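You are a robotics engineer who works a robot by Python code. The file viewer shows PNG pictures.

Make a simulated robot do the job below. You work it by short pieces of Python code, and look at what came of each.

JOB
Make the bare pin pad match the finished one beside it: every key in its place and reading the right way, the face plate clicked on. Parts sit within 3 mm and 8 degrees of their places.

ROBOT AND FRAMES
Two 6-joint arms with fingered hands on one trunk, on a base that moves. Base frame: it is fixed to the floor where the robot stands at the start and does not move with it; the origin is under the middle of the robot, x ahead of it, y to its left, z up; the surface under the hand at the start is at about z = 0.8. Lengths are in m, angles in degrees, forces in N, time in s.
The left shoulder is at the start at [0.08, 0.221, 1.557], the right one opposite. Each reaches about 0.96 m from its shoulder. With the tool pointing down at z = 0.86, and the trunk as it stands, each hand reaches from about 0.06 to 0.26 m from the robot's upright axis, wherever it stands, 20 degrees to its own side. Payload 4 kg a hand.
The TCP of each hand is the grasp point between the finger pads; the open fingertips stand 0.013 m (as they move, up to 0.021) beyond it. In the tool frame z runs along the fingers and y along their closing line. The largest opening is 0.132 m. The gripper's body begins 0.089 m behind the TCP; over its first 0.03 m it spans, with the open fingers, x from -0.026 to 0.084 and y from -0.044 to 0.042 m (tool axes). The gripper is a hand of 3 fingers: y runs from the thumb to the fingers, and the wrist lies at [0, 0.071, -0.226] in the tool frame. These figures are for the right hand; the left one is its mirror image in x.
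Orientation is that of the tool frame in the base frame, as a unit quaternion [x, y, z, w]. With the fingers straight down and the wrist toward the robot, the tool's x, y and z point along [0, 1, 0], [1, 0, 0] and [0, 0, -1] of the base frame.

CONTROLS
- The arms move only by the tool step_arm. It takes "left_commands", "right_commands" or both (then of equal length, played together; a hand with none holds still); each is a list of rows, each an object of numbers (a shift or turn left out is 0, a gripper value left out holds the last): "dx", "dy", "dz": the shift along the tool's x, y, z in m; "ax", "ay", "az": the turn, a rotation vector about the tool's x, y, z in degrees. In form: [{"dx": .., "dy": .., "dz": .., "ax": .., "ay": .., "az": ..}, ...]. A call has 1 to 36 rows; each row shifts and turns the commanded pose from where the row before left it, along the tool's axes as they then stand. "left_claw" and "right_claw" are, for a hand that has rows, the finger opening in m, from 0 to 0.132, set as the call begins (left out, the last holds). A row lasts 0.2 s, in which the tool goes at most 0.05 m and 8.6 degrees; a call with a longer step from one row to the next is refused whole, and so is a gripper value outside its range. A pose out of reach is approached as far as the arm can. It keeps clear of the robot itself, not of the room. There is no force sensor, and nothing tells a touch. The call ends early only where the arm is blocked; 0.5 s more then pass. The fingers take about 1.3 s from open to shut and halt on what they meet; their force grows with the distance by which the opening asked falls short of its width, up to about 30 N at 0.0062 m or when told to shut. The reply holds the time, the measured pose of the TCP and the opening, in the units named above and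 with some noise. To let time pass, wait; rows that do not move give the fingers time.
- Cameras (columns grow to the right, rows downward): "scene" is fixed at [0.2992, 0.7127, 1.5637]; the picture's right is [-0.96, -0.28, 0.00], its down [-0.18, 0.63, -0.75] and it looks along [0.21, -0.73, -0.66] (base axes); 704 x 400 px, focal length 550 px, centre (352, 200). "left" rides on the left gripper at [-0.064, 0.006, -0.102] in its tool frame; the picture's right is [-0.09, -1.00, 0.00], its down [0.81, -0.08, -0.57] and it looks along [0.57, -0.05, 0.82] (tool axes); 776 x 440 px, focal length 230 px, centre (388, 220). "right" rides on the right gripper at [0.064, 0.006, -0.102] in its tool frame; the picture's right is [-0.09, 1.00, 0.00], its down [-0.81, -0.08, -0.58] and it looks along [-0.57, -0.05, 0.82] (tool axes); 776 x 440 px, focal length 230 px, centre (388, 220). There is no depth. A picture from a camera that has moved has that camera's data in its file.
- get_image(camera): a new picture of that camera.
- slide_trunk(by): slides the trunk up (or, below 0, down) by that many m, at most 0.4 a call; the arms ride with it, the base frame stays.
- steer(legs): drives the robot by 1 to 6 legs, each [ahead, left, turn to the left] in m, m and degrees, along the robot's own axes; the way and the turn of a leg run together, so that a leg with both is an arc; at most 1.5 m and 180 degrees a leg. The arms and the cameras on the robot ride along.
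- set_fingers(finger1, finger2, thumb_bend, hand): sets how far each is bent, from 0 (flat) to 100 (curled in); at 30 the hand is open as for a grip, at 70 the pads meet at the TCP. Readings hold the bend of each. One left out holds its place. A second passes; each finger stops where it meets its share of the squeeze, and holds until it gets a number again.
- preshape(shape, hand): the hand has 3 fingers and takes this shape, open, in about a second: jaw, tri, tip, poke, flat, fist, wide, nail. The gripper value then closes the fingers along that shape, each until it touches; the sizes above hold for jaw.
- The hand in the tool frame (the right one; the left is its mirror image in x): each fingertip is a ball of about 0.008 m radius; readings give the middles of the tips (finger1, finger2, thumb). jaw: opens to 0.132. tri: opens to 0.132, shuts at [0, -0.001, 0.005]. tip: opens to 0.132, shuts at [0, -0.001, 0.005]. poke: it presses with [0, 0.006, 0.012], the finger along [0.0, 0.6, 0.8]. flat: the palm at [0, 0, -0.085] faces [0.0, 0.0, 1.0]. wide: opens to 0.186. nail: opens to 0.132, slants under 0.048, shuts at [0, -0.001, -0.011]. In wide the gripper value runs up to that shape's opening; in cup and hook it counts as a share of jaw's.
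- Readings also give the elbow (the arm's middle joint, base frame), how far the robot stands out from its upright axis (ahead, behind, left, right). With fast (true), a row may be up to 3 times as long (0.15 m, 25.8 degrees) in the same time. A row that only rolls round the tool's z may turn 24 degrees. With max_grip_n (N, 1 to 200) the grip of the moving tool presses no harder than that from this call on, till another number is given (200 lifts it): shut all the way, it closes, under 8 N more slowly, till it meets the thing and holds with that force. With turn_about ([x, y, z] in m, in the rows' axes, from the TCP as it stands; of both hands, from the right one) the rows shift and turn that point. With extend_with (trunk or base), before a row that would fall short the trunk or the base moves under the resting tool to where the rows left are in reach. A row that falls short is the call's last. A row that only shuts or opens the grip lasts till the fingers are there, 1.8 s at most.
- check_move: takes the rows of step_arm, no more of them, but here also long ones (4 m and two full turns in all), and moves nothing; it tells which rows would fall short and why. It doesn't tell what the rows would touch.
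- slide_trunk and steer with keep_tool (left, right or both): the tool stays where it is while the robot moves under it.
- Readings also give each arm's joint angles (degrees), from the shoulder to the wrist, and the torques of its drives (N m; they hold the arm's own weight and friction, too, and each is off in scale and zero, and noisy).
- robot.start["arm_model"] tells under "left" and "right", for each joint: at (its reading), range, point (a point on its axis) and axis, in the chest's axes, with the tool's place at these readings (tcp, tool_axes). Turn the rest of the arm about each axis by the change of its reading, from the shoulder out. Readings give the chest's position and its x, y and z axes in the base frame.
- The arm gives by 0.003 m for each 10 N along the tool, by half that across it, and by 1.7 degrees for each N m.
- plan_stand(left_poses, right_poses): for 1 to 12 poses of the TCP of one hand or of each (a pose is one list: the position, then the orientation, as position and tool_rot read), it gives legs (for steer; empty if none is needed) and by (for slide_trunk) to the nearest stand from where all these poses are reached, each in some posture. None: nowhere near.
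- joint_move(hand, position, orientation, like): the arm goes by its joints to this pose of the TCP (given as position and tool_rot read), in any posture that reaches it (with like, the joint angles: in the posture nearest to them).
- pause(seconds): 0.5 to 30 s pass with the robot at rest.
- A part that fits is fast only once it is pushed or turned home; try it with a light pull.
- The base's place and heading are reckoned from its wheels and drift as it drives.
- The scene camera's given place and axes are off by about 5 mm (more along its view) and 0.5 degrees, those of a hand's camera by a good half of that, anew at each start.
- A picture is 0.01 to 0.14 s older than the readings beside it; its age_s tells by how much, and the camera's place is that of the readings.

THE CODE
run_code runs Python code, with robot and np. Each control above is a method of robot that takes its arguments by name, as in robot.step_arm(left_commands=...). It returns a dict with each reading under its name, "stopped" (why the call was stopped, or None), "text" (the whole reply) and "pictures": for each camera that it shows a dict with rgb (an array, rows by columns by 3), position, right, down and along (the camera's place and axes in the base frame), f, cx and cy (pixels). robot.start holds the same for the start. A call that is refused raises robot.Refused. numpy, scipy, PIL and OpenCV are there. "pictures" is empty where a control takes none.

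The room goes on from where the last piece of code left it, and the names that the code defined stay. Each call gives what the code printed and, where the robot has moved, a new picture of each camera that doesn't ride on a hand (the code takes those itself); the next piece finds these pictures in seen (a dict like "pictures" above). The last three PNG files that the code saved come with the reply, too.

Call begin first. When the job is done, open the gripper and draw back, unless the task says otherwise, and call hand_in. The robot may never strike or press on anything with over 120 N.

Request:
begin()

```text
The code runs in /workdir/runs/start0.
clock: 0.0
left_position: [0.6472, 0.2203, 0.9848]
left_tool_rot: [0.707, 0.707, 0.0, 0.0]
left_finger_gap: 0.1319
left_shape: jaw
left_bend: [30.0, 30.0, 30.0]
left_fingertips: [[-0.0116, 0.0744, 0.0054], [0.0121, 0.0736, 0.005], [-0.0002, -0.0753, 0.0041]]
left_joint angles: [-0.1, 52.7, 0.0, 18.4, 0.1, -111.0, 0.1]
left_joint torques: [0.34, 23.55, 0.99, 6.27, -0.09, -0.27, -0.22]
left_elbow: [0.4019, 0.2223, 1.3589]
right_position: [0.5833, -0.0915, 0.9429]
right_tool_rot: [0.707, 0.707, -0.001, 0.0]
right_finger_gap: 0.1317
right_shape: jaw
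right_bend: [30.0, 30.0, 30.0]
right_fingertips: [[0.0113, 0.0738, 0.005], [-0.0121, 0.0742, 0.0049], [0.0006, -0.0757, 0.0032]]
right_joint angles: [-12.7, 37.9, 0.0, 39.1, 9.0, -115.9, 13.8]
right_joint torques: [-0.09, 21.79, -0.58, 5.36, -0.14, -0.66, -0.22]
right_elbow: [0.3348, -0.1627, 1.2853]
trunk travel left (down, up): [-0.809, 0.031]
robot x, y, heading: [0.0006, -0.0014, 0.1]
stands out: [0.772, 0.29, 0.293, 0.306]
chest position: [0.0064, 0.0005, 1.5586]
chest axes: [[1.0, 0.0, -0.0038], [0.0, 1.0, -0.0003], [0.0038, 0.0003, 1.0]]
at 0 s; pictures: scene
```

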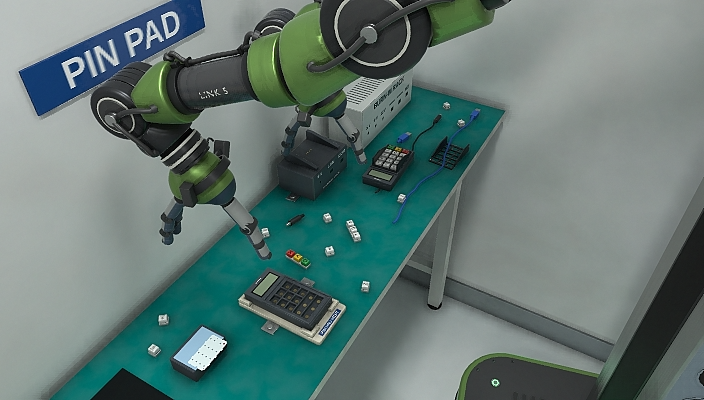

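```python
from PIL import Image
import cv2, json
print(robot.start.keys())
print(robot.start['arm_model'])
def save(p,name,scale=2):
    im=Image.fromarray(p['rgb']); im=im.resize((int(im.width*scale),int(im.height*scale)),Image.LANCZOS); im.save(name)
for c in ['left','right','scene']:
    r=robot.get_image(camera=c)
    p=r['pictures'][c]
    print({k:v for k,v in p.items() if k!='rgb'})
    save(p,c+'.png')
print(r['text'])
```

```text
dict_keys(['stopped', 'text', 'clock', 'left_position', 'left_tool_rot', 'left_finger_gap', 'left_shape', 'left_bend', 'left_fingertips', 'left_joint angles', 'left_joint torques', 'left_elbow', 'right_position', 'right_tool_rot', 'right_finger_gap', 'right_shape', 'right_bend', 'right_fingertips', 'right_joint angles', 'right_joint torques', 'right_elbow', 'trunk travel left (down, up)', 'robot x, y, heading', 'stands out', 'chest position', 'chest axes', 'pictures', 'arm_model'])
{'left': {'at': [-0.14, 52.73, 0.0, 18.39, 0.09, -111.0, 0.14], 'range': [[-107.0, 107.0], [-66.0, 124.0], [0.0, 0.0], [2.0, 147.0], [-164.0, 164.0], [-115.0, 115.0], [-172.0, 172.0]], 'point': [[0.0738, 0.2203, 0.1041], [0.0742, 0.2203, 0.0005], [0.1639, 0.2201, -0.0673], [0.3963, 0.2196, -0.1952], [0.4878, 0.2194, -0.2662], [0.7082, 0.2189, -0.3406], [0.6635, 0.2189, -0.3944]], 'axis': [[-0.0038, -0.0003, 1.0], [-0.0024, -1.0, -0.0004], [0.0, 0.0, 0.0], [-0.0024, -1.0, -0.0004], [-0.9474, 0.0022, 0.32], [-0.0019, -1.0, 0.0012], [0.6383, -0.0003, 0.7698]], 'slides': [False, False, False, False, False, False, False], 'tcp': [0.6388, 0.219, -0.5666], 'tool_axes': [[0.0, 1.0, 0.0004], [1.0, 0.0, 0.0058], [0.0058, 0.0004, -1.0]]}, 'right': {'at': [-12.68, 37.91, 0.0, 39.14, 8.99, -115.93, 13.76], 'range': [[-107.0, 107.0], [-66.0, 124.0], [0.0, 0.0], [2.0, 147.0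], [-164.0, 164.0], [-115.0, 115.0], [-172.0, 172.0]], 'point': [[0.0738, -0.2214, 0.104], [0.0742, -0.2214, 0.0003], [0.1419, -0.2062, -0.0882], [0.3292, -0.1641, -0.2712], [0.4252, -0.1425, -0.3324], [0.6465, -0.0928, -0.3836], [0.6018, -0.0927, -0.4375]], 'axis': [[0.0038, 0.0003, -1.0], [0.2196, -0.9756, 0.0005], [0.0, 0.0, 0.0], [0.2196, -0.9756, 0.0005], [0.9516, 0.2141, -0.2204], [0.1833, -0.9712, -0.152], [-0.6379, 0.0001, -0.7701]], 'slides': [False, False, False, False, False, False, False], 'tcp': [0.5772, -0.0927, -0.6097], 'tool_axes': [[-0.0001, 1.0, 0.0003], [1.0, 0.0001, 0.0063], [0.0063, 0.0003, -1.0]]}}
{'position': array([0.6535, 0.1558, 1.086 ]), 'right': array([-0.9956, -0.0934,  0.0019]), 'down': array([-0.0754,  0.8154,  0.5739]), 'along': array([-0.0551,  0.5713, -0.8189]), 'f': 229.5, 'cx': 388.0, 'cy': 220.0, 'age_s': 0.092}
{'position': array([ 0.5896, -0.0268,  1.0442]), 'right': array([ 0.9957, -0.0929, -0.0018]), 'down': array([-0.075 , -0.8141,  0.5759]), 'along': array([-0.055 , -0.5732, -0.8176]), 'f': 229.5, 'cx': 388.0, 'cy': 220.0, 'age_s': 0.105}
{'position': array([0.2992, 0.7127, 1.5637]), 'right': array([-0.9613, -0.2756,  0.    ]), 'down': array([-0.1809,  0.631 , -0.7544]), 'along': array([ 0.2079, -0.7252, -0.6564]), 'f': 549.5, 'cx': 352.0, 'cy': 200.0, 'age_s': 0.119}
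taken
at 0 s; pictures: left.png, right.png, scene.png
```

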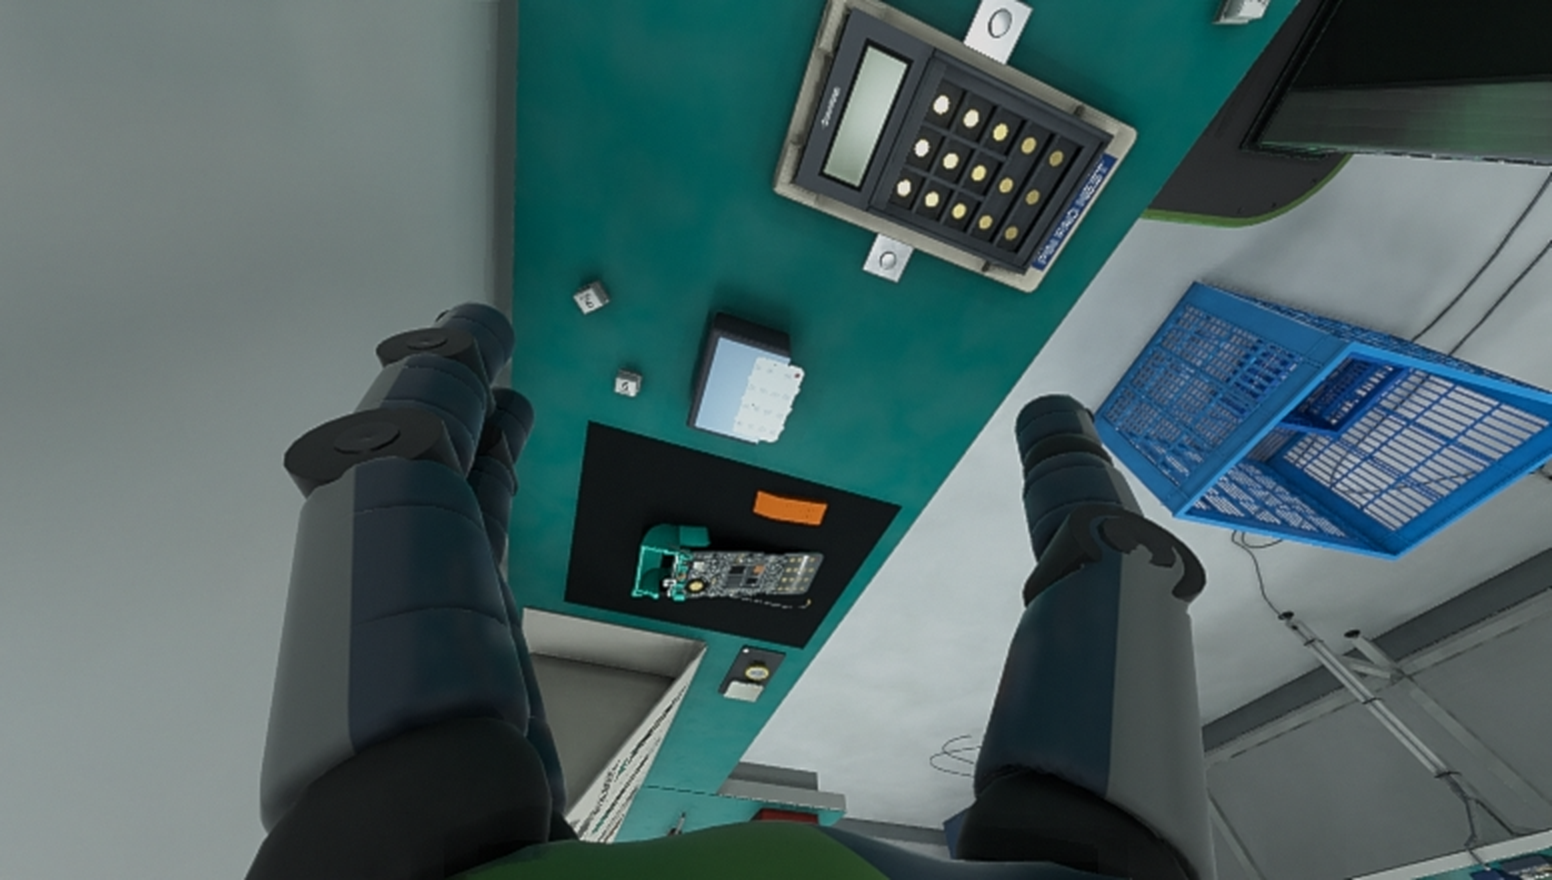

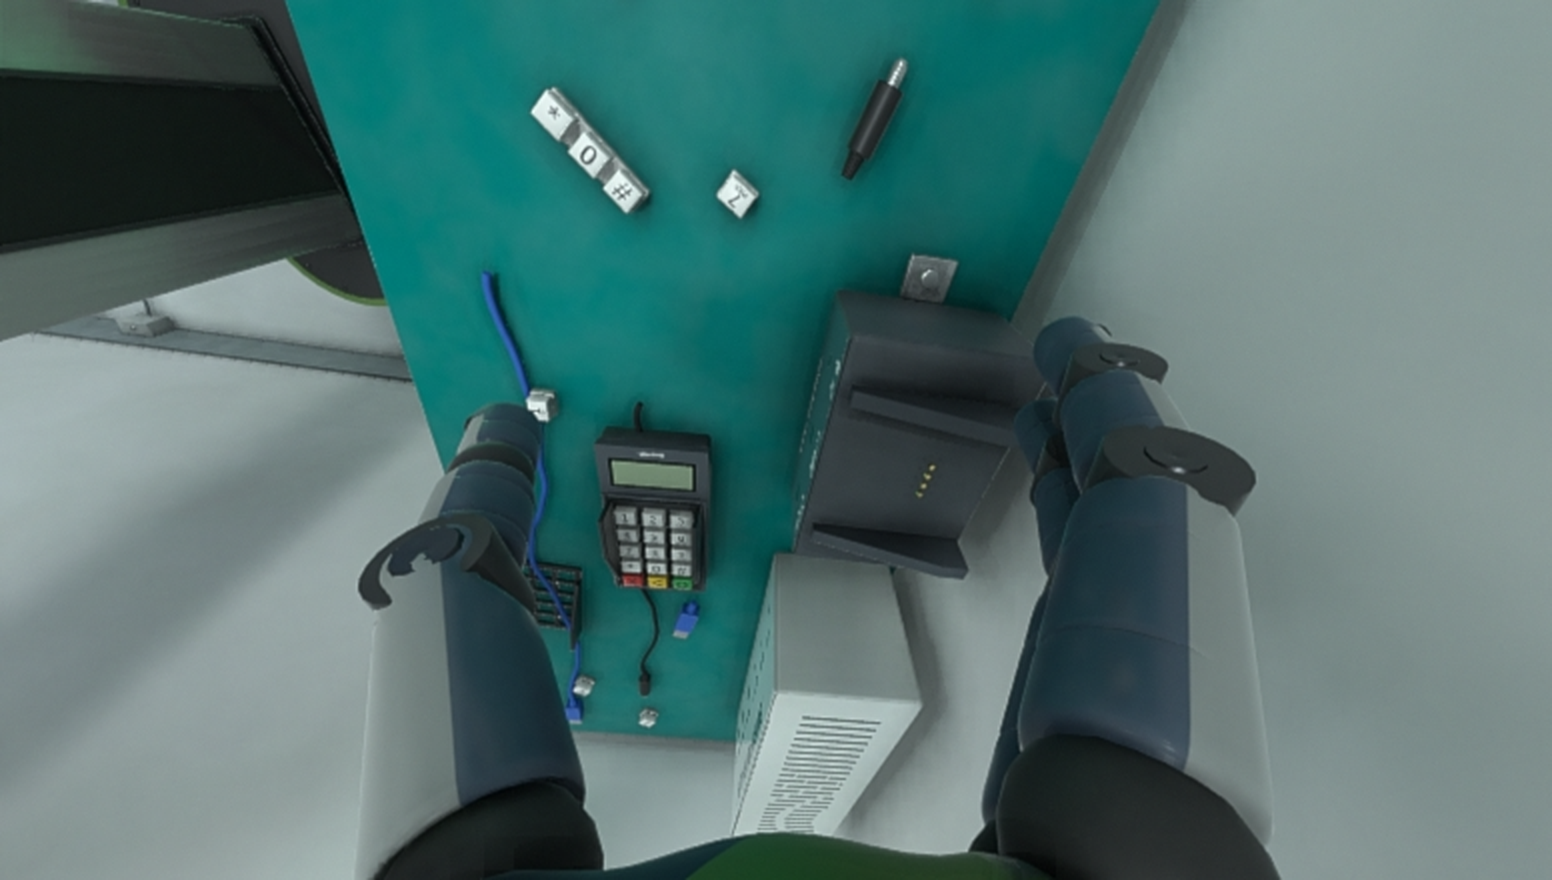

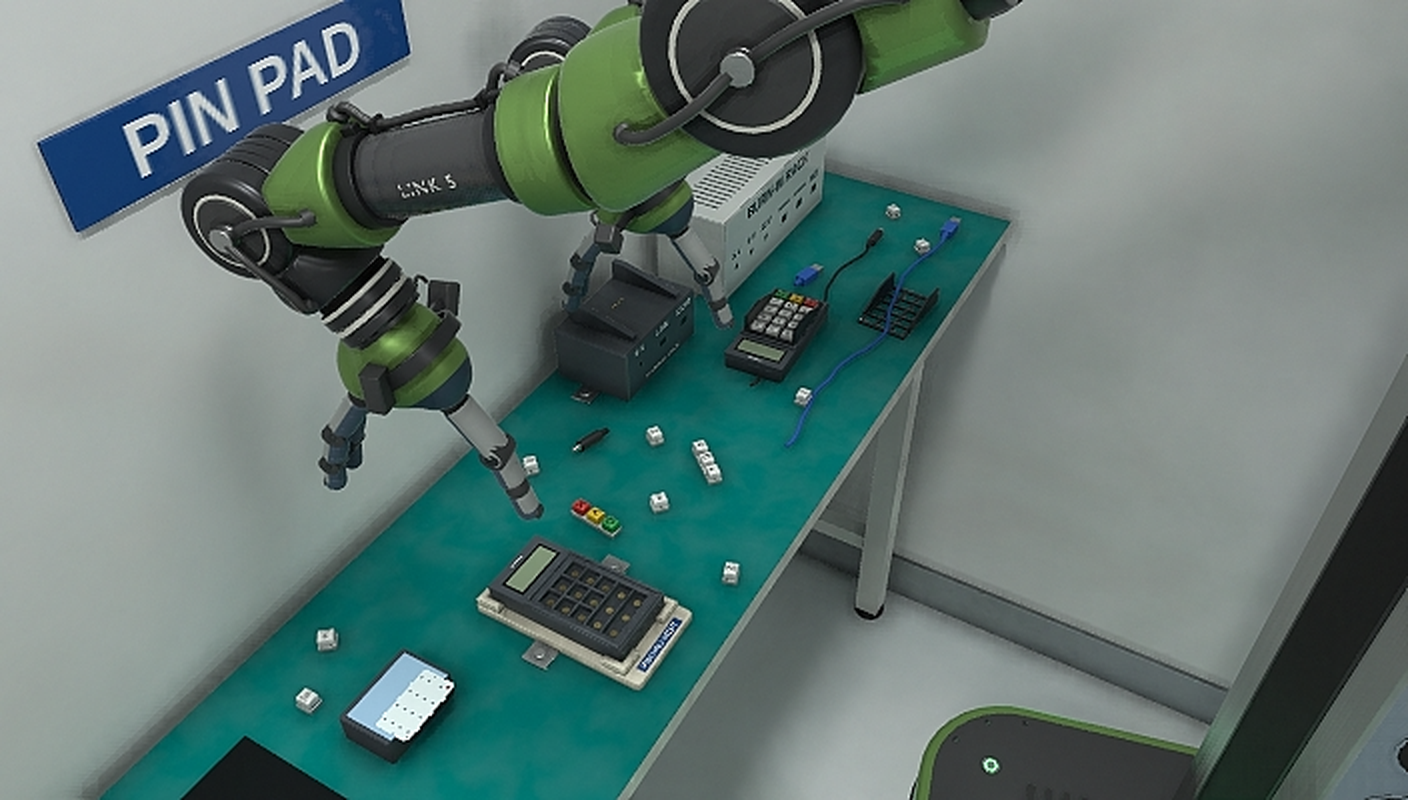

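```python
from scipy.spatial.transform import Rotation as Rot
np.set_printoptions(precision=4,suppress=True,linewidth=160)
def ray(p,u,v):
    d=np.array(p['along'])+np.array(p['right'])*(u-p['cx'])/p['f']+np.array(p['down'])*(v-p['cy'])/p['f']
    return np.array(p['position']),d/np.linalg.norm(d)
def bp(p,u,v,z):
    o,d=ray(p,u,v); return o+d*(z-o[2])/d[2]
def proj(p,X):
    X=np.asarray(X,float)-np.array(p['position']); zz=X@np.array(p['along'])
    return np.stack([p['cx']+p['f']*(X@np.array(p['right']))/zz,p['cy']+p['f']*(X@np.array(p['down']))/zz],-1)
def tri(obs):
    A=np.zeros((3,3));b=np.zeros(3)
    for p,u,v in obs:
        o,d=ray(p,u,v);M=np.eye(3)-np.outer(d,d);A+=M;b+=M@o
    X=np.linalg.solve(A,b)
    return X,[proj(p,X)-np.array([u,v]) for p,u,v in obs]
def img(c):
    return robot.get_image(camera=c)['pictures'][c]
S0=img('scene');L0=img('left');R0=img('right')
for n,(u,v) in dict(a=(327,638),b=(308,699),c=(531,464),d=(655,435),e=(659,502),f=(731,572),g=(803,396),h=(893,211),i=(922,245),strip=(707,460),col=(596,516),plate=(898,305),fin=(782,315),pad=(600,605),edge1=(1010,220),edge2=(620,795),back=(100,795)).items():
    print(n,bp(S0,u/2,v/2,0.81))
print(tri([(S0,655/2,433/2),(R0,737/2,195/2)]))
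print(tri([(S0,327/2,636/2),(L0,590/2,299/2)]))
print(tri([(S0,540/2,655/2),(L0,888/2,260/2)]))
def crop(p,box,name,scale=5):
    im=Image.fromarray(p['rgb']).crop(box); im=im.resize((int(im.width*scale),int(im.height*scale)),Image.BICUBIC); im.save(name)
crop(S0,(340,80,520,230),'a.png',7)
crop(S0,(220,200,400,360),'b.png',7)
```

```text
a [0.7575 0.2585 0.81  ]
b [0.741  0.3154 0.81  ]
c [0.6745 0.0185 0.81  ]
d [ 0.5706 -0.0547  0.81  ]
e [0.5383 0.0327 0.81  ]
f [0.451  0.0965 0.81  ]
g [ 0.4398 -0.1548  0.81  ]
h [ 0.4047 -0.5482  0.81  ]
i [ 0.3578 -0.478   0.81  ]
strip [ 0.5103 -0.0344  0.81  ]
col [0.5893 0.066  0.81  ]
plate [ 0.3678 -0.3434  0.81  ]
fin [ 0.4929 -0.2874  0.81  ]
pad [0.5499 0.163  0.81  ]
edge1 [ 0.2566 -0.5678  0.81  ]
edge2 [0.475  0.3248 0.81  ]
back [0.8446 0.4308 0.81  ]
(array([ 0.5696, -0.0533,  0.8143]), [array([ 0.1941, -0.054 ]), array([ 0.3638, -0.2762])])
(array([0.758 , 0.256 , 0.8088]), [array([0.6496, 0.175 ]), array([-0.9239,  0.2554])])
(array([0.5816, 0.219 , 0.8017]), [array([ 0.8665, -0.3067]), array([-1.2025,  0.6543])])
at 0 s; pictures: a.png, b.png
```

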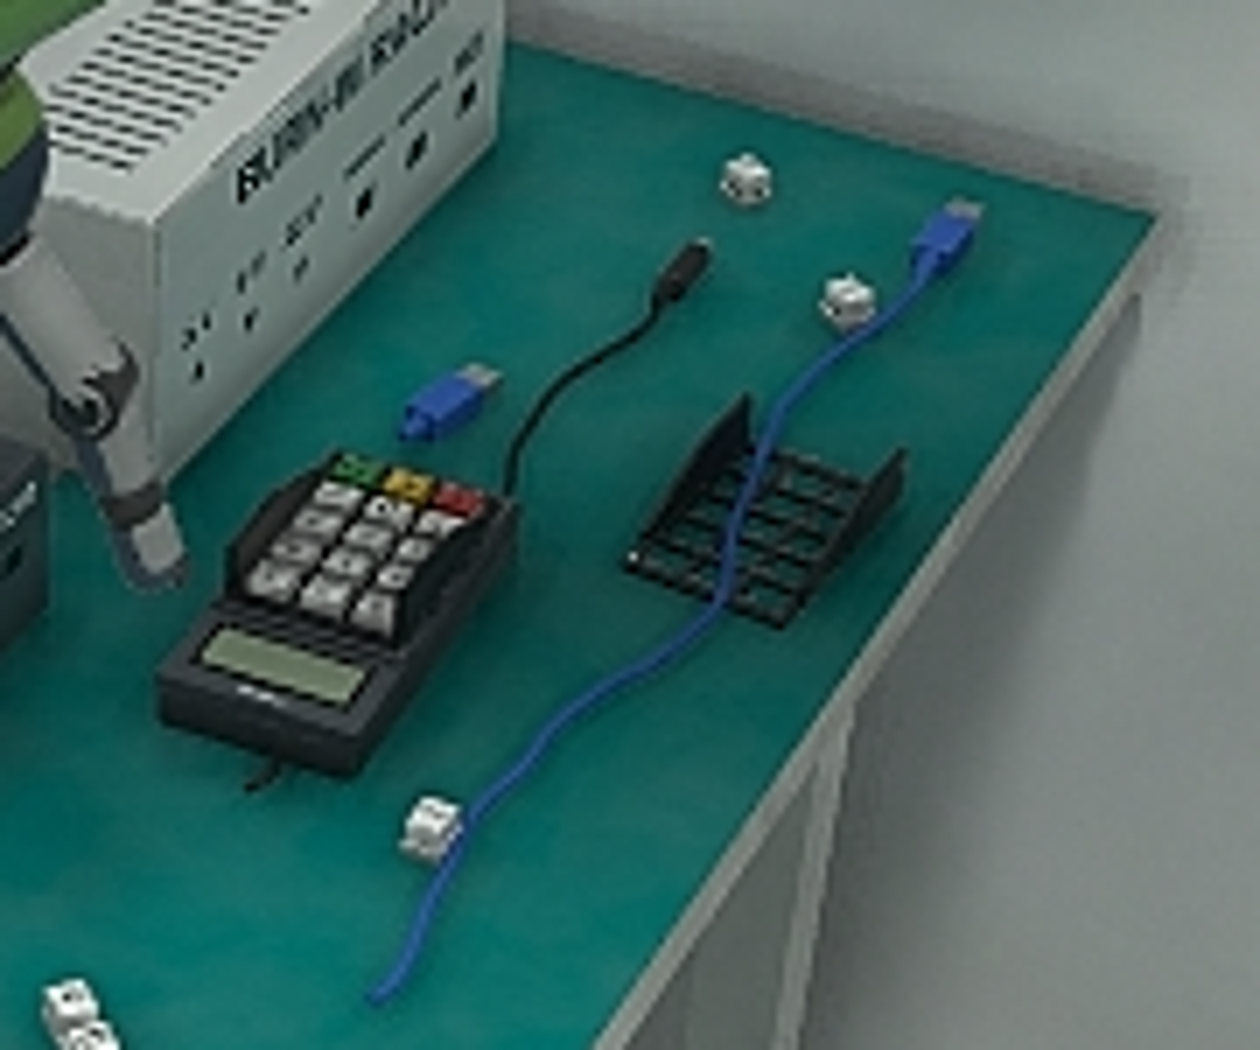

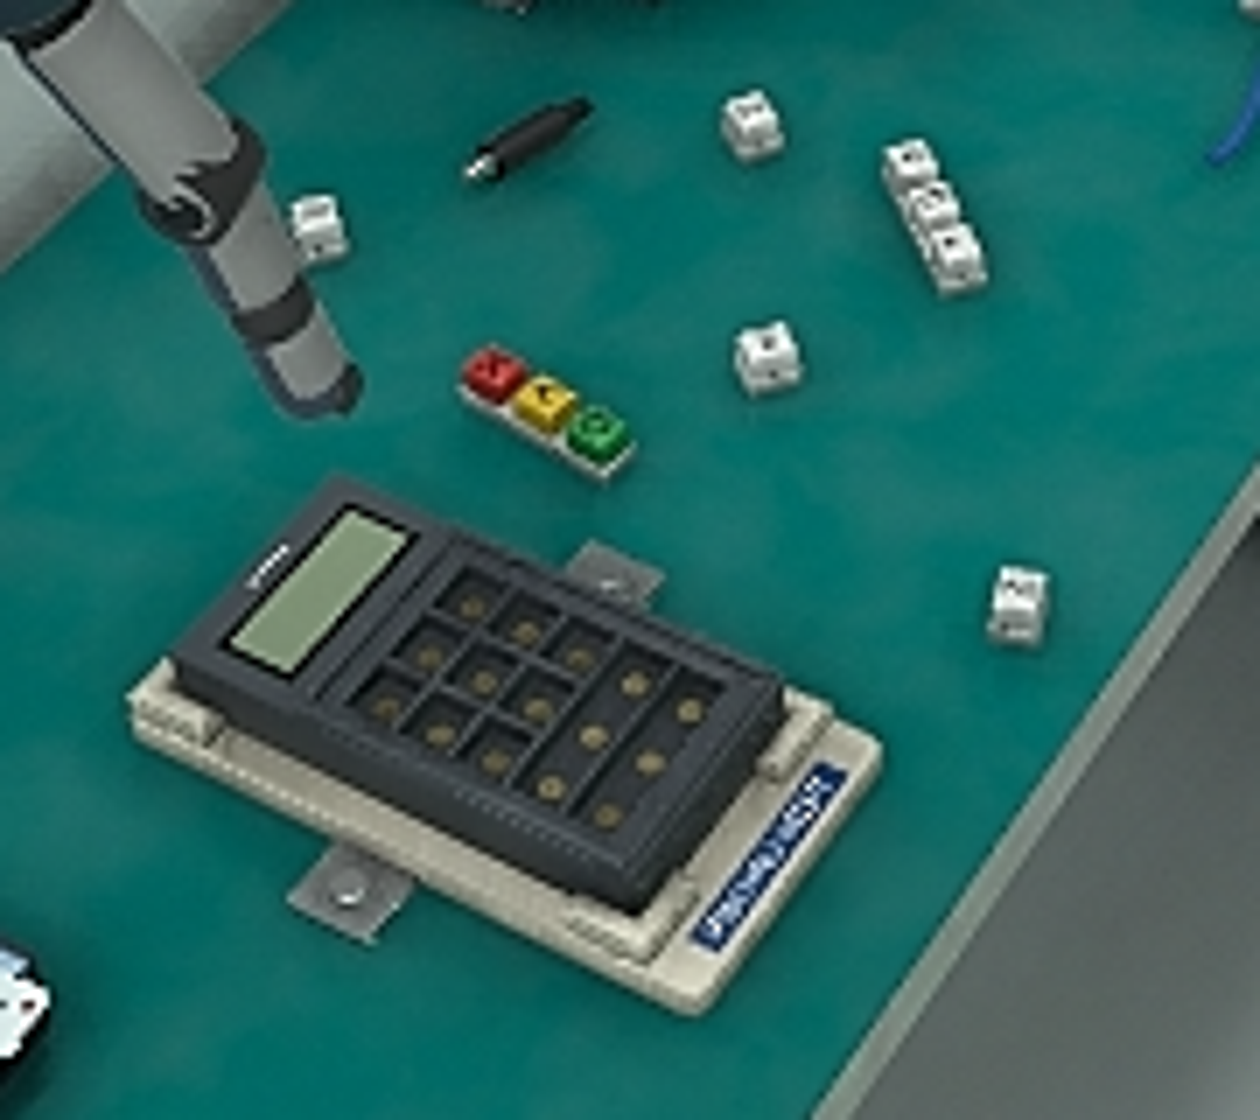

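```python
AM=robot.start['arm_model']
ST={'r':robot.start}
def upd(r):
    ST['r']=r; return r
def pose(h,r=None):
    r=r or ST['r']; return np.array(r[h+'_position'],float),Rot.from_quat(r[h+'_tool_rot']).as_matrix()
def chest(r=None):
    r=r or ST['r']; return np.array(r['chest position']),np.array(r['chest axes']).T
def fk(h,q,ch=None,pts=False):
    m=AM[h]; R=np.eye(3); t=np.zeros(3); P=[]
    for i in range(7):
        a=np.array(m['axis'][i]); p=np.array(m['point'][i])
        P.append(R@p+t)
        if i==2: continue
        Ri=Rot.from_rotvec(a/np.linalg.norm(a)*np.radians(q[i]-m['at'][i])).as_matrix()
        t=R@(p-Ri@p)+t; R=R@Ri
    c,C=ch or chest()
    pos=c+C@(R@np.array(m['tcp'])+t); RR=C@R@np.array(m['tool_axes']).T
    if pts: return pos,RR,[c+C@x for x in P]
    return pos,RR
for h in ['left','right']:
    print(fk(h,robot.start[h+'_joint angles']),pose(h))
r=robot.get_image(camera='left'); print(r.keys())
P=[]
for i in range(5):
    r=upd(robot.pause(seconds=0.5)); P.append(r['left_position']+r['left_tool_rot'])
print(np.array(P)); print(r['text'])
for s in ['tip','tri','nail','poke','tip']:
    r=upd(robot.preshape(shape=s,hand='left')); print(s,r['left_fingertips'],r['left_finger_gap'],r['left_bend'])
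```

```text
(array([0.6428, 0.2196, 0.9893]), array([[-0.0002,  1.    ,  0.0017],
       [ 1.    ,  0.0002, -0.0005],
       [-0.0005,  0.0017, -1.    ]])) (array([0.6472, 0.2203, 0.9848]), array([[ 0.,  1.,  0.],
       [ 1.,  0.,  0.],
       [ 0.,  0., -1.]]))
(array([ 0.581 , -0.0923,  0.9464]), array([[ 0.0002,  1.    ,  0.0021],
       [ 1.    , -0.0002, -0.0004],
       [-0.0004,  0.0021, -1.    ]])) (array([ 0.5833, -0.0915,  0.9429]), array([[-0.    ,  1.    , -0.0014],
       [ 1.    , -0.    , -0.0014],
       [-0.0014, -0.0014, -1.    ]]))
dict_keys(['stopped', 'text', 'taken', 'pictures'])
[[ 0.6464  0.2209  0.984   0.707   0.707  -0.001  -0.001 ]
 [ 0.6466  0.2209  0.9841  0.707   0.707  -0.001  -0.001 ]
 [ 0.6466  0.2209  0.9841  0.707   0.707  -0.001  -0.001 ]
 [ 0.6466  0.2209  0.9841  0.707   0.707  -0.001  -0.001 ]
 [ 0.6466  0.2209  0.9841  0.707   0.707  -0.001  -0.001 ]]
clock: 2.5
left_position: [0.6466, 0.2209, 0.9841]
left_tool_rot: [0.707, 0.707, -0.001, -0.001]
left_finger_gap: 0.1319
left_shape: jaw
left_bend: [30.0, 30.0, 30.0]
left_fingertips: [[-0.0116, 0.0744, 0.0054], [0.0121, 0.0736, 0.005], [-0.0002, -0.0753, 0.0041]]
left_joint angles: [-0.1, 53.5, 0.0, 16.8, 0.1, -110.2, 0.1]
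left_joint torques: [0.99, 23.38, 0.58, 6.11, 0.0, -0.17, -0.28]
left_elbow: [0.4036, 0.2196, 1.3643]
right_position: [0.5832, -0.0915, 0.9426]
right_tool_rot: [0.707, 0.707, -0.001, 0.0]
right_finger_gap: 0.1317
right_shape: jaw
right_bend: [30.0, 30.0, 30.0]
right_fingertips: [[0.0113, 0.0738, 0.005], [-0.0121, 0.0742, 0.0049], [0.0006, -0.0757, 0.0032]]
right_joint angles: [-12.7, 38.0, 0.0, 38.9, 9.0, -115.9, 13.7]
right_joint torques: [-0.06, 22.36, -0.3, 4.99, -0.11, -0.76, -0.16]
right_elbow: [0.3348, -0.1653, 1.285]
trunk travel left (down, up): [-0.809, 0.031]
robot x, y, heading: [0.0006, -0.0014, 0.1]
stands out: [0.772, 0.29, 0.293, 0.306]
chest position: [0.0064, 0.0005, 1.5586]
chest axes: [[1.0, 0.0, -0.0038], [0.0, 1.0, -0.0003], [0.0038, 0.0003, 1.0]]
tip [[-0.0116, 0.0744, 0.0054], [0.0121, 0.0736, 0.005], [-0.0002, -0.0753, 0.0041]] 0.1319 [30.0, 30.0, 30.0]
tri [[-0.0116, 0.0744, 0.0054], [0.0121, 0.0736, 0.005], [-0.0002, -0.0753, 0.0041]] 0.1319 [30.0, 30.0, 30.0]
nail [[-0.0116, 0.0744, 0.0054], [0.0121, 0.0736, 0.005], [-0.0002, -0.0753, 0.0041]] 0.1319 [30.0, 30.0, 30.0]
poke [[-0.0122, 0.0121, -0.0194], [0.0117, 0.012, -0.0204], [0.0001, 0.0251, -0.0116]] 0.0 [75.0, 75.0, 71.0]
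tip [[-0.0121, 0.0699, 0.0075], [0.0118, 0.0702, 0.0057], [0.0001, -0.0688, 0.0074]] 0.1308 [32.0, 32.0, 30.0]
at 8 s; pictures: scene
```

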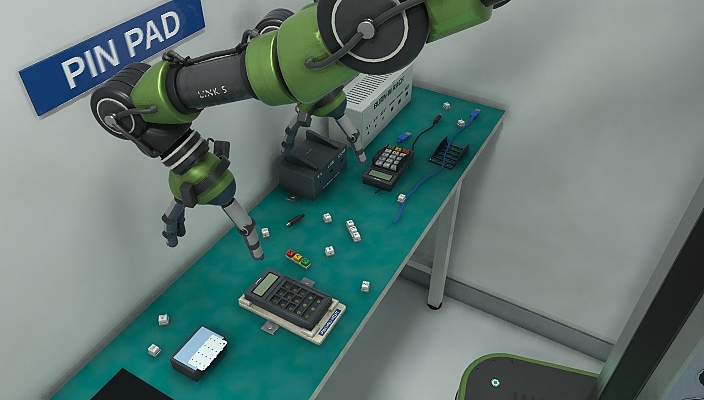

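```python
def claw(h,g,n=1,**kw):
    return upd(robot.step_arm(**{h+'_commands':[{}]*n,h+'_claw':g},**kw))
ims=[]
for s in ['tip','nail','jaw']:
    r=upd(robot.preshape(shape=s,hand='left'))
    for g in [0.04,0.025,0.014,0.0]:
        r=claw('left',g,3); print(s,g,r['left_fingertips'],r['left_finger_gap'],r['left_bend'])
        if g==0.014: ims.append(img('left')['rgb'])
Image.fromarray(np.vstack(ims)).save('a.png')
print(r.keys(), r['pictures'].keys())
```

```text
tip 0.04 [[-0.012, 0.0276, 0.0047], [0.0122, 0.027, 0.005], [0.0005, -0.0286, 0.0039]] 0.0391 [58.0, 58.0, 58.0]
tip 0.025 [[-0.0118, 0.0198, 0.0052], [0.0121, 0.0196, 0.0044], [0.0005, -0.0212, 0.0037]] 0.0252 [62.0, 63.0, 62.0]
tip 0.014 [[-0.0121, 0.0142, 0.0047], [0.0118, 0.0142, 0.0045], [-0.0006, -0.016, 0.0044]] 0.0119 [66.0, 66.0, 66.0]
tip 0.0 [[-0.0116, 0.0008, 0.0029], [0.0115, 0.0006, 0.0035], [-0.0004, 0.0017, 0.0003]] 0.0002 [73.0, 73.0, 73.0]
nail 0.04 [[-0.0119, 0.028, -0.011], [0.0124, 0.0277, -0.0108], [0.0006, -0.0289, -0.0119]] 0.0396 [62.0, 62.0, 48.0]
nail 0.025 [[-0.0123, 0.0198, -0.0109], [0.0125, 0.0206, -0.0111], [0.0003, -0.0213, -0.012]] 0.0246 [68.0, 68.0, 48.0]
nail 0.014 [[-0.0118, 0.0149, -0.0112], [0.0116, 0.0152, -0.0105], [0.0006, -0.0162, -0.0117]] 0.0142 [71.0, 71.0, 52.0]
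nail 0.0 [[-0.0124, 0.0007, -0.0116], [0.0119, 0.0018, -0.0137], [0.0004, -0.0005, -0.0165]] 0.0 [78.0, 78.0, 63.0]
jaw 0.04 [[-0.0118, 0.0281, 0.0054], [0.0122, 0.0287, 0.0052], [-0.0003, -0.0293, 0.0037]] 0.0405 [58.0, 58.0, 58.0]
jaw 0.025 [[-0.0123, 0.0204, 0.0048], [0.0117, 0.0205, 0.0055], [-0.0003, -0.0211, 0.0041]] 0.0247 [63.0, 63.0, 62.0]
jaw 0.014 [[-0.0123, 0.0143, 0.0052], [0.0117, 0.0147, 0.0042], [0.0001, -0.0162, 0.0038]] 0.0126 [66.0, 66.0, 66.0]
jaw 0.0 [[-0.0118, 0.0005, 0.0026], [0.0118, 0.0001, 0.0032], [-0.0008, 0.002, 0.0004]] 0.0002 [74.0, 73.0, 73.0]
dict_keys(['stopped', 'text', 'clock', 'left_position', 'left_tool_rot', 'left_finger_gap', 'left_shape', 'left_bend', 'left_fingertips', 'left_joint angles', 'left_joint torques', 'left_elbow', 'right_position', 'right_tool_rot', 'right_finger_gap', 'right_shape', 'right_bend', 'right_fingertips', 'right_joint angles', 'right_joint torques', 'right_elbow', "left joints allow a turn about the tool's z of", 'trunk travel left (down, up)', 'robot x, y, heading', 'stands out', 'chest position', 'chest axes', 'pictures']) dict_keys([])
at 32 s; pictures: scene, a.png
```

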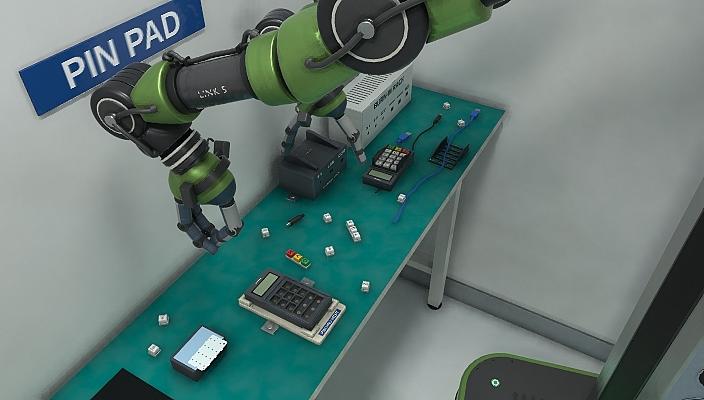

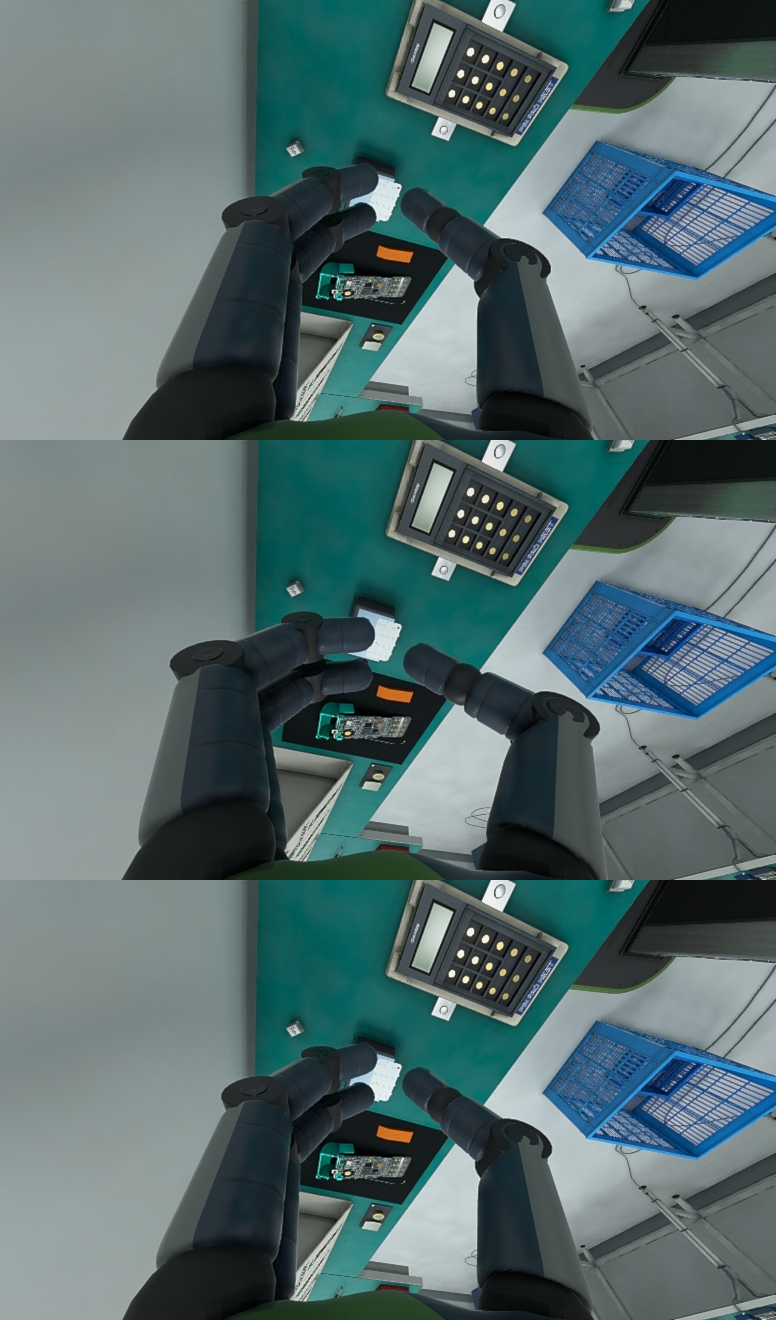

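```python
from scipy.optimize import least_squares
CMD={h:pose(h) for h in ['left','right']}
R0m=np.array([[0,1,0],[1,0,0],[0,0,-1.]])
def Rz(a): return Rot.from_euler('z',a,degrees=True).as_matrix()
def Rd(yaw,tx=0,ty=0):
    "tool down, tool y along heading yaw; then tilt about tool x, y"
    return Rz(yaw)@R0m@Rot.from_rotvec(np.radians([tx,ty,0])).as_matrix()
def rows_to(p0,Ra,p1,Rb,v=0.04,w=8,nmin=1):
    rv=Rot.from_matrix(Ra.T@Rb).as_rotvec()
    n=int(max(nmin,np.ceil(np.linalg.norm(p1-p0)/v-1e-9),np.ceil(np.degrees(np.linalg.norm(rv))/w-1e-9)))
    rows=[];R=Ra
    for i in range(n):
        d=R.T@(p1-p0)/n; a=np.degrees(rv)/n
        rows.append(dict(dx=float(d[0]),dy=float(d[1]),dz=float(d[2]),ax=float(a[0]),ay=float(a[1]),az=float(a[2])))
        R=R@Rot.from_rotvec(rv/n).as_matrix()
    return rows
class Stop(Exception): pass
def go(h,p,R=None,v=0.04,w=8,g=None,quiet=True,raise_=True,**kw):
    p=np.array(p,float); p0,Ra=CMD[h]; R=Ra if R is None else R
    rows=rows_to(p0,Ra,p,R,v,w)
    for i in range(0,len(rows),36):
        a={h+'_commands':rows[i:i+36]}
        if g is not None: a[h+'_claw']=g
        r=upd(robot.step_arm(**a,**kw))
        if r['stopped']:
            CMD[h]=pose(h); print('STOPPED',r['stopped'],r[h+'_position'],r[h+'_joint angles'])
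            if raise_: raise Stop(r['stopped'])
            return r
    CMD[h]=(p,R)
    pm,Rm=pose(h)
    e=(pm-p)*1000; er=np.degrees(Rot.from_matrix(Rm@R.T).as_rotvec())
    if not quiet or np.abs(e).max()>3 or np.abs(er).max()>1.5: print(h,'at',pm,'err mm',e.round(1),'deg',er.round(2),'q',r[h+'_joint angles'],'gap',r[h+'_finger_gap'])
    return r
def ik(h,p,R,q0=None,ch=None):
    m=AM[h]; q0=np.array(q0 if q0 is not None else ST['r'][h+'_joint angles'],float)
    idx=[0,1,3,4,5,6]
    def f(x):
        q=np.zeros(7);q[idx]=x
        pp,RR=fk(h,q,ch)
        return np.r_[(pp-p)*10,Rot.from_matrix(RR@R.T).as_rotvec()]
    s=least_squares(f,q0[idx],method='lm',x_scale=50)
    q=np.zeros(7);q[idx]=s.x
    rg=np.array(m['range']); mar=np.minimum(q-rg[:,0],rg[:,1]-q)[idx].min()
    return q,np.linalg.norm(s.fun),mar
robot.preshape(shape='jaw',hand='left')
go('left',[0.56,0.21,0.95],Rd(0),g=0.06,quiet=False)
go('left',[0.55,0.21,0.875],Rd(0),v=0.02,quiet=False)
L1=img('left'); save(L1,'a.png')
crop(L1,(250,0,530,190),'b.png',5)
```

```text
left at [0.6362 0.2187 0.9811] err mm [76.2  8.7 31.1] deg [0.   0.16 0.  ] q [-0.3, 46.9, 0.0, 29.4, 0.2, -116.2, 0.3] gap 0.0695
left at [0.6352 0.2189 0.9623] err mm [85.2  8.9 87.3] deg [0.   0.16 0.  ] q [-0.3, 54.0, 0.0, 11.7, 0.2, -105.6, 0.2] gap 0.0598
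at 37 s; pictures: scene, a.png, b.png
```

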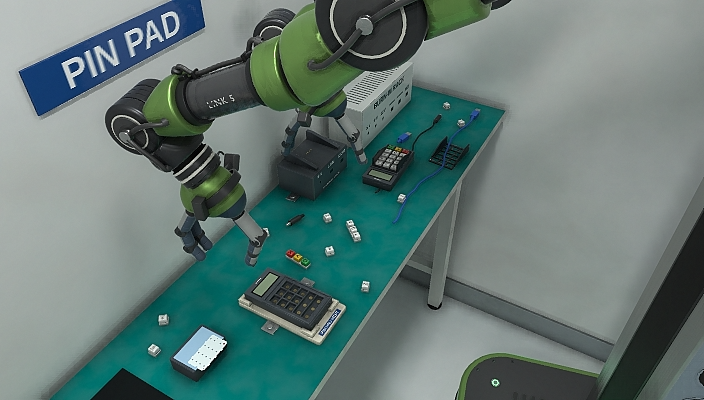

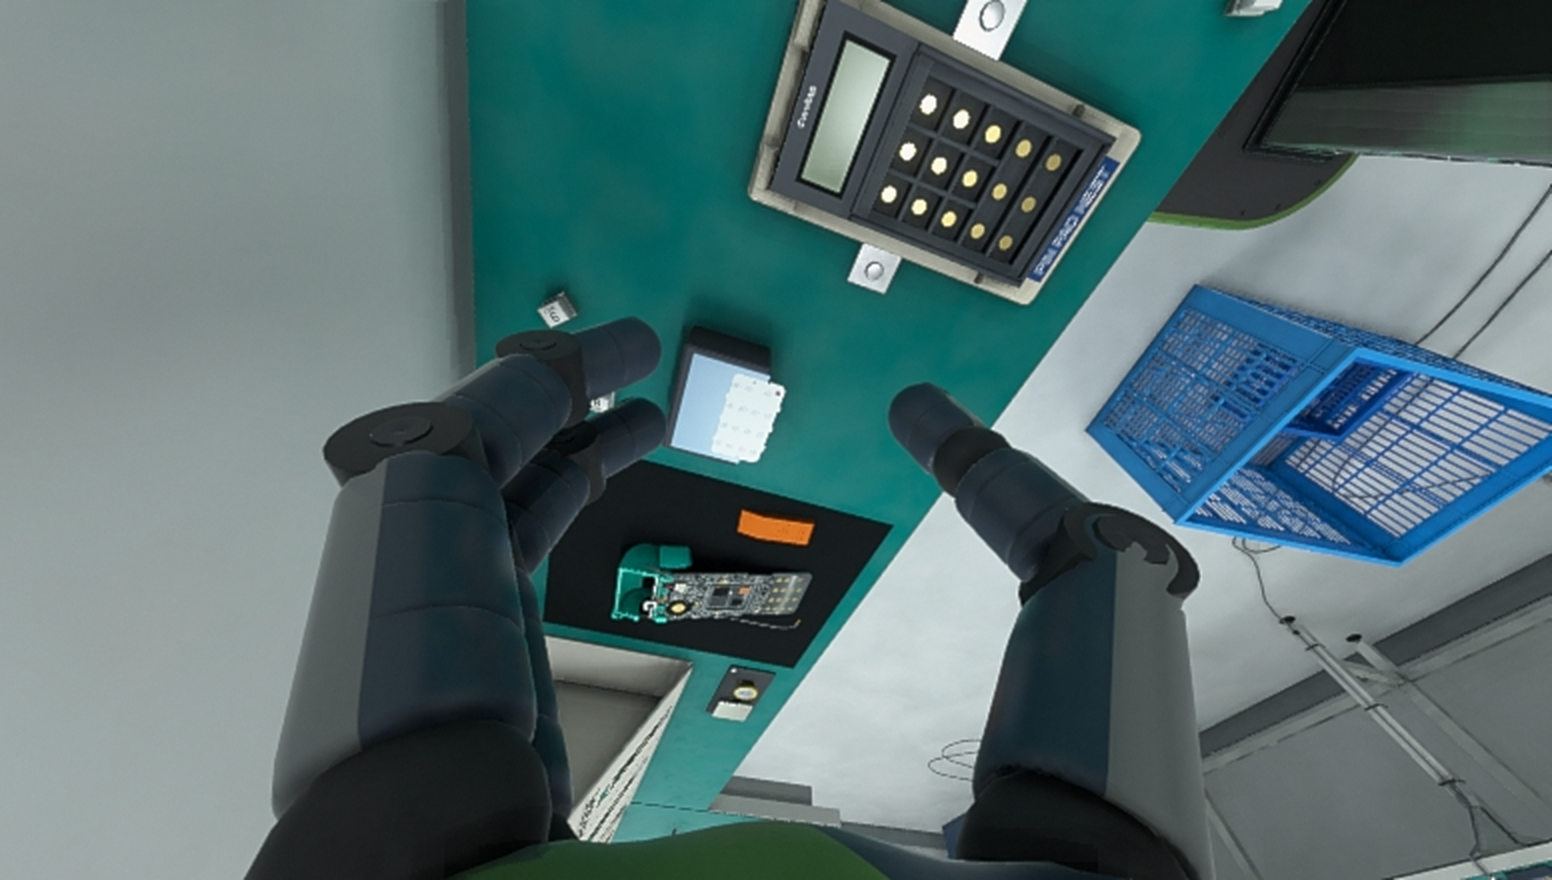

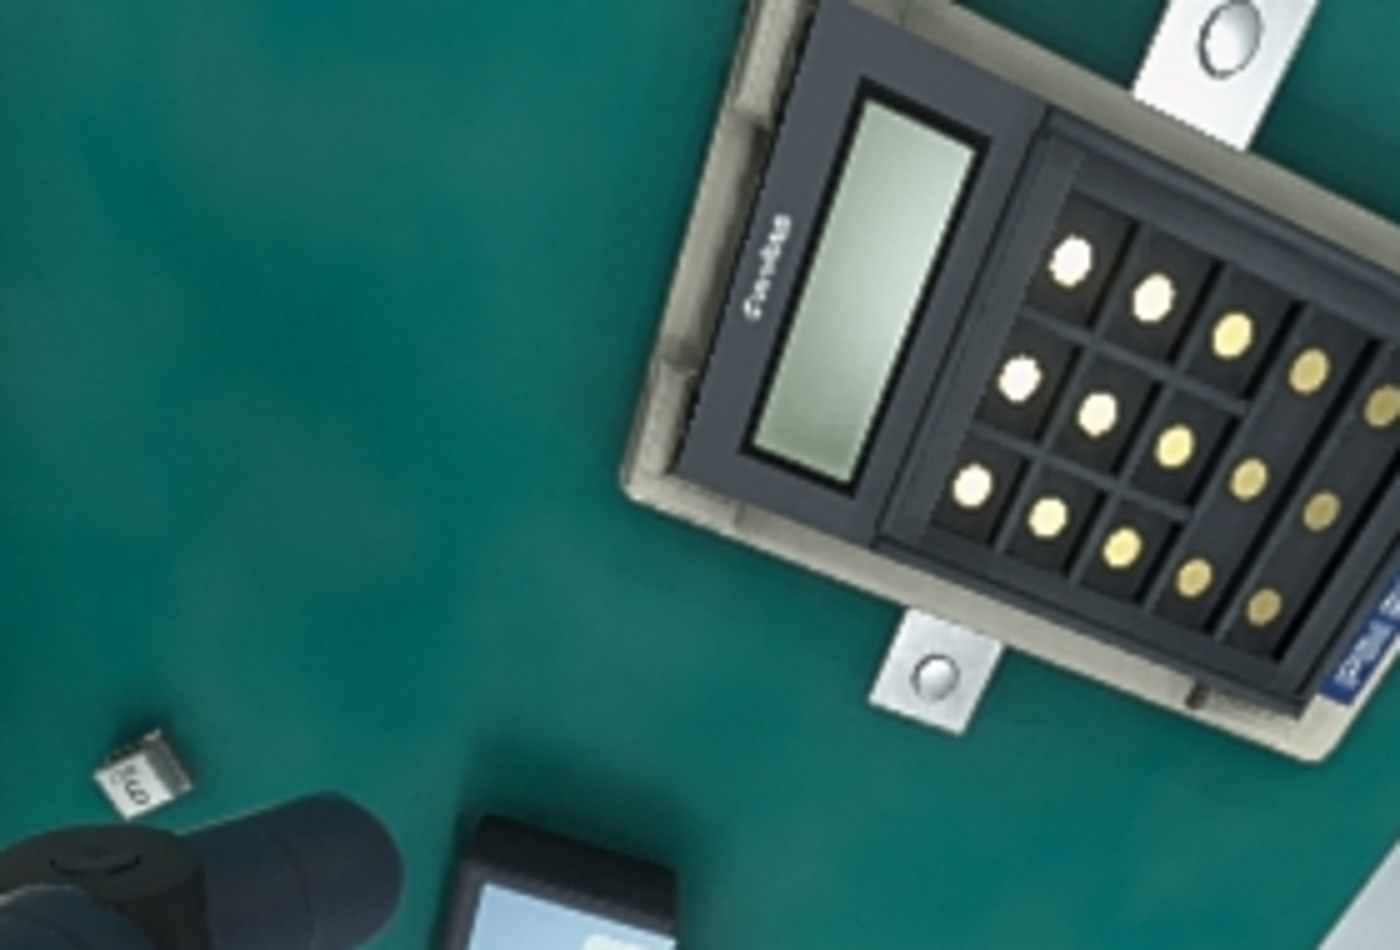

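```python
print(ST['r']['text'])
CMD={h:pose(h) for h in ['left','right']}
def ikall(h,p,R,ch=None):
    best=[]
    for q5,q6,q7 in [(0,-90,0),(60,-60,-90),(-60,-60,90),(60,-60,90),(-60,-60,-90),(120,60,0),(-120,60,0),(0,-20,170),(0,-20,-170),(100,50,90),(-100,50,-90)]:
        q,e,m=ik(h,np.array(p),R,[0,35,0,55,q5,q6,q7],ch)
        q=(q+180)%360-180
        rg=np.array(AM[h]['range']); m=np.minimum(q-rg[:,0],rg[:,1]-q)[[0,1,3,4,5,6]].min()
        if e<1e-3 and not any(np.abs(q-b[1]).max()<1 for b in best): best.append((m,q))
    return sorted(best,key=lambda b:-b[0])
c,C=chest()
for dz in [0,-0.1,-0.2]:
  for h in ['left','right']:
    print(h,dz)
    for yaw in range(-180,180,30):
        s=ikall(h,[0.54,0.16,0.86],Rd(yaw),(np.array([0.0064,0,1.5586+dz]),C))
        print('  ',yaw,[(round(m),q.round().astype(int).tolist()) for m,q in s if m>-5])
```

```text
clock: 36.9
left_position: [0.6352, 0.2189, 0.9623]
left_tool_rot: [0.707, 0.707, -0.001, -0.001]
left_finger_gap: 0.0598
left_shape: jaw
left_bend: [52.0, 52.0, 52.0]
left_fingertips: [[-0.0117, 0.0381, 0.005], [0.0119, 0.0378, 0.0052], [0.0001, -0.0384, 0.0046]]
left_joint angles: [-0.3, 54.0, 0.0, 11.7, 0.2, -105.6, 0.2]
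left_joint torques: [0.77, 22.85, 1.08, 5.94, -0.03, -0.34, -0.27]
left_elbow: [0.4046, 0.2191, 1.368]
left hand out of reach, approached as far as the arm can: row 2 (row 2: the arm is stretched; short by 0.019 m and 0.0 degrees)
right_position: [0.5828, -0.0915, 0.9427]
right_tool_rot: [0.707, 0.707, -0.001, 0.0]
right_finger_gap: 0.1317
right_shape: jaw
right_bend: [30.0, 30.0, 30.0]
right_fingertips: [[0.0113, 0.0738, 0.005], [-0.0121, 0.0742, 0.0049], [0.0006, -0.0757, 0.0032]]
right_joint angles: [-12.7, 37.9, 0.0, 39.1, 9.0, -116.0, 13.8]
right_joint torques: [-0.55, 22.3, -0.61, 5.26, -0.15, -0.67, -0.22]
right_elbow: [0.3354, -0.1633, 1.2845]
left joints allow a turn about the tool's z of: [20.0, -20.0]
trunk travel left (down, up): [-0.809, 0.031]
robot x, y, heading: [0.0006, -0.0014, 0.1]
stands out: [0.761, 0.29, 0.293, 0.306]
chest position: [0.0061, 0.0006, 1.5582]
chest axes: [[1.0, 0.0, -0.0035], [0.0, 1.0, -0.0004], [0.0035, 0.0004, 1.0]]
left 0
   -180 [(6, [-9, 4, 0, 75, -9, -40, -166])]
   -150 [(50, [-14, 7, 0, 72, -34, -52, -122]), (18, [-14, 7, 0, 72, 146, 52, 58])]
   -120 [(44, [-16, 12, 0, 65, -41, -71, -92]), (25, [-16, 12, 0, 65, 139, 71, 88])]
   -90 [(28, [-16, 19, 0, 54, -38, -87, -68]), (22, [-16, 19, 0, 55, 142, 87, 112])]
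   -60 [(16, [-14, 27, 0, 43, -28, -99, -43]), (12, [-14, 27, 0, 43, 152, 99, 137])]
   -30 [(12, [-10, 33, 0, 32, -13, -103, -18]), (-3, [-10, 33, 0, 32, 167, 103, 162])]
   0 [(12, [-6, 35, 0, 29, 4, -103, 6])]
   30 [(13, [-3, 30, 0, 37, 21, -102, 31]), (5, [-3, 30, 0, 37, -159, 102, -149])]
   60 [(21, [0, 23, 0, 49, 34, -94, 55]), (18, [0, 23, 0, 49, -146, 94, -125])]
   90 [(35, [1, 16, 0, 60, 41, -80, 80]), (25, [1, 16, 0, 60, -139, 80, -100])]
   120 [(53, [0, 9, 0, 69, 39, -62, 106]), (23, [0, 9, 0, 69, -141, 62, -74])]
   150 [(30, [-4, 5, 0, 74, 24, -45, 142]), (8, [-4, 5, 0, 74, -156, 45, -38])]
right 0
   -180 []
   -150 [(14, [-41, 32, 0, 33, -16, -27, -158]), (0, [-41, 32, 0, 33, 164, 27, 22])]
   -120 [(29, [-37, 34, 0, 31, 30, -30, 136]), (14, [-37, 34, 0, 31, -150, 30, -44])]
   -90 []
   -60 []
   -30 []
   0 []
   30 []
   60 []
   90 []
   120 []
   150 []
left -0.1
   -180 [(2, [-9, 2, 0, 95, -7, -57, -170])]
   -150 [(40, [-14, 4, 0, 92, -29, -67, -132]), (13, [-14, 4, 0, 92, 151, 67, 48])]
   -120 [(30, [-16, 9, 0, 86, -39, -85, -104]), (23, [-16, 9, 0, 86, 141, 85, 76])]
   -90 [(13, [-16, 15, 0, 78, -39, -102, -80]), (13, [-16, 15, 0, 78, 141, 102, 100])]
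   -60 [(-2, [-14, 21, 0, 70, -31, -117, -54]), (-2, [-14, 21, 0, 70, 149, 117, 126])]
   -30 []
   0 []
   30 []
   60 [(5, [0, 18, 0, 74, 36, -110, 67]), (5, [0, 18, 0, 74, -144, 110, -113])]
   90 [(21, [1, 12, 0, 82, 40, -94, 92]), (21, [1, 12, 0, 82, -140, 94, -88])]
   120 [(39, [0, 6, 0, 89, 35, -76, 117]), (19, [0, 6, 0, 89, -145, 76, -63])]
   150 [(22, [-4, 3, 0, 94, 19, -61, 150]), (3, [-4, 3, 0, 94, -161, 61, -30])]
right -0.1
   -180 [(46, [-44, 27, 0, 60, -31, -60, -126]), (15, [-44, 27, 0, 60, 149, 60, 54])]
   -150 [(6, [-41, 24, 0, 65, -9, -50, -166])]
   -120 [(22, [-37, 25, 0, 64, 19, -52, 150]), (3, [-37, 25, 0, 64, -161, 52, -30])]
   -90 [(50, [-34, 29, 0, 56, 36, -65, 115]), (20, [-34, 29, 0, 56, -144, 65, -65])]
   -60 [(35, [-33, 38, 0, 41, 41, -80, 85]), (25, [-33, 38, 0, 41, -139, 80, -95])]
   -30 []
   0 []
   30 []
   60 []
   90 []
   120 [(21, [-46, 48, 0, 23, 142, 85, 114]), (21, [-46, 48, 0, 23, -38, -85, -66]), (-1, [-46, 58, 0, 1, -39, -76, -58])]
   150 [(40, [-46, 34, 0, 48, -40, -75, -95]), (24, [-46, 34, 0, 48, 140, 75, 85])]
left -0.2
   -180 [(0, [-9, 4, 0, 109, -6, -73, -172])]
   -150 [(32, [-13, 6, 0, 106, -27, -82, -140]), (11, [-14, 6, 0, 106, 153, 82, 40])]
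   -120 [(17, [-16, 11, 0, 100, -39, -98, -114]), (17, [-16, 11, 0, 100, 141, 98, 66])]
   -90 [(0, [-16, 16, 0, 93, -43, -115, -91]), (0, [-16, 16, 0, 93, 137, 115, 89])]
   -60 []
   -30 []
   0 []
   30 []
   60 []
   90 [(9, [1, 14, 0, 96, 42, -106, 102]), (9, [1, 14, 0, 97, -138, 106, -78])]
   120 [(26, [0, 8, 0, 103, 34, -89, 126]), (18, [0, 8, 0, 103, -146, 89, -54])]
   150 [(17, [-4, 5, 0, 108, 17, -76, 155]), (1, [-4, 5, 0, 108, -163, 76, -25])]
right -0.2
   -180 [(37, [-44, 27, 0, 77, -28, -75, -135]), (12, [-44, 27, 0, 77, 152, 75, 45])]
   -150 [(4, [-41, 24, 0, 81, -8, -66, -168])]
   -120 [(16, [-37, 25, 0, 80, 16, -68, 156]), (0, [-37, 25, 0, 80, -164, 68, -24])]
   -90 [(36, [-34, 29, 0, 74, 33, -79, 125]), (17, [-34, 29, 0, 74, -147, 79, -55])]
   -60 [(20, [-33, 35, 0, 64, 40, -95, 98]), (20, [-33, 35, 0, 64, -140, 95, -82])]
   -30 [(6, [-34, 43, 0, 50, 37, -109, 71]), (6, [-34, 43, 0, 50, -143, 109, -109])]
   0 [(-2, [-36, 51, 0, 34, 25, -117, 41]), (-2, [-36, 51, 0, 34, -155, 117, -139])]
   30 [(0, [-39, 60, 0, 16, 6, -115, 9])]
   60 [(-3, [-42, 57, 0, 23, -13, -118, -20]), (-3, [-42, 57, 0, 23, 167, 118, 160])]
   90 [(0, [-45, 48, 0, 40, -30, -115, -52]), (0, [-45, 48, 0, 40, 150, 115, 128])]
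   120 [(11, [-46, 40, 0, 55, -40, -104, -81]), (11, [-46, 40, 0, 55, 140, 104, 99])]
   150 [(26, [-46, 32, 0, 68, -39, -89, -107]), (23, [-46, 32, 0, 68, 141, 89, 73])]
at 37 s; pictures: none, as the robot has not moved
```

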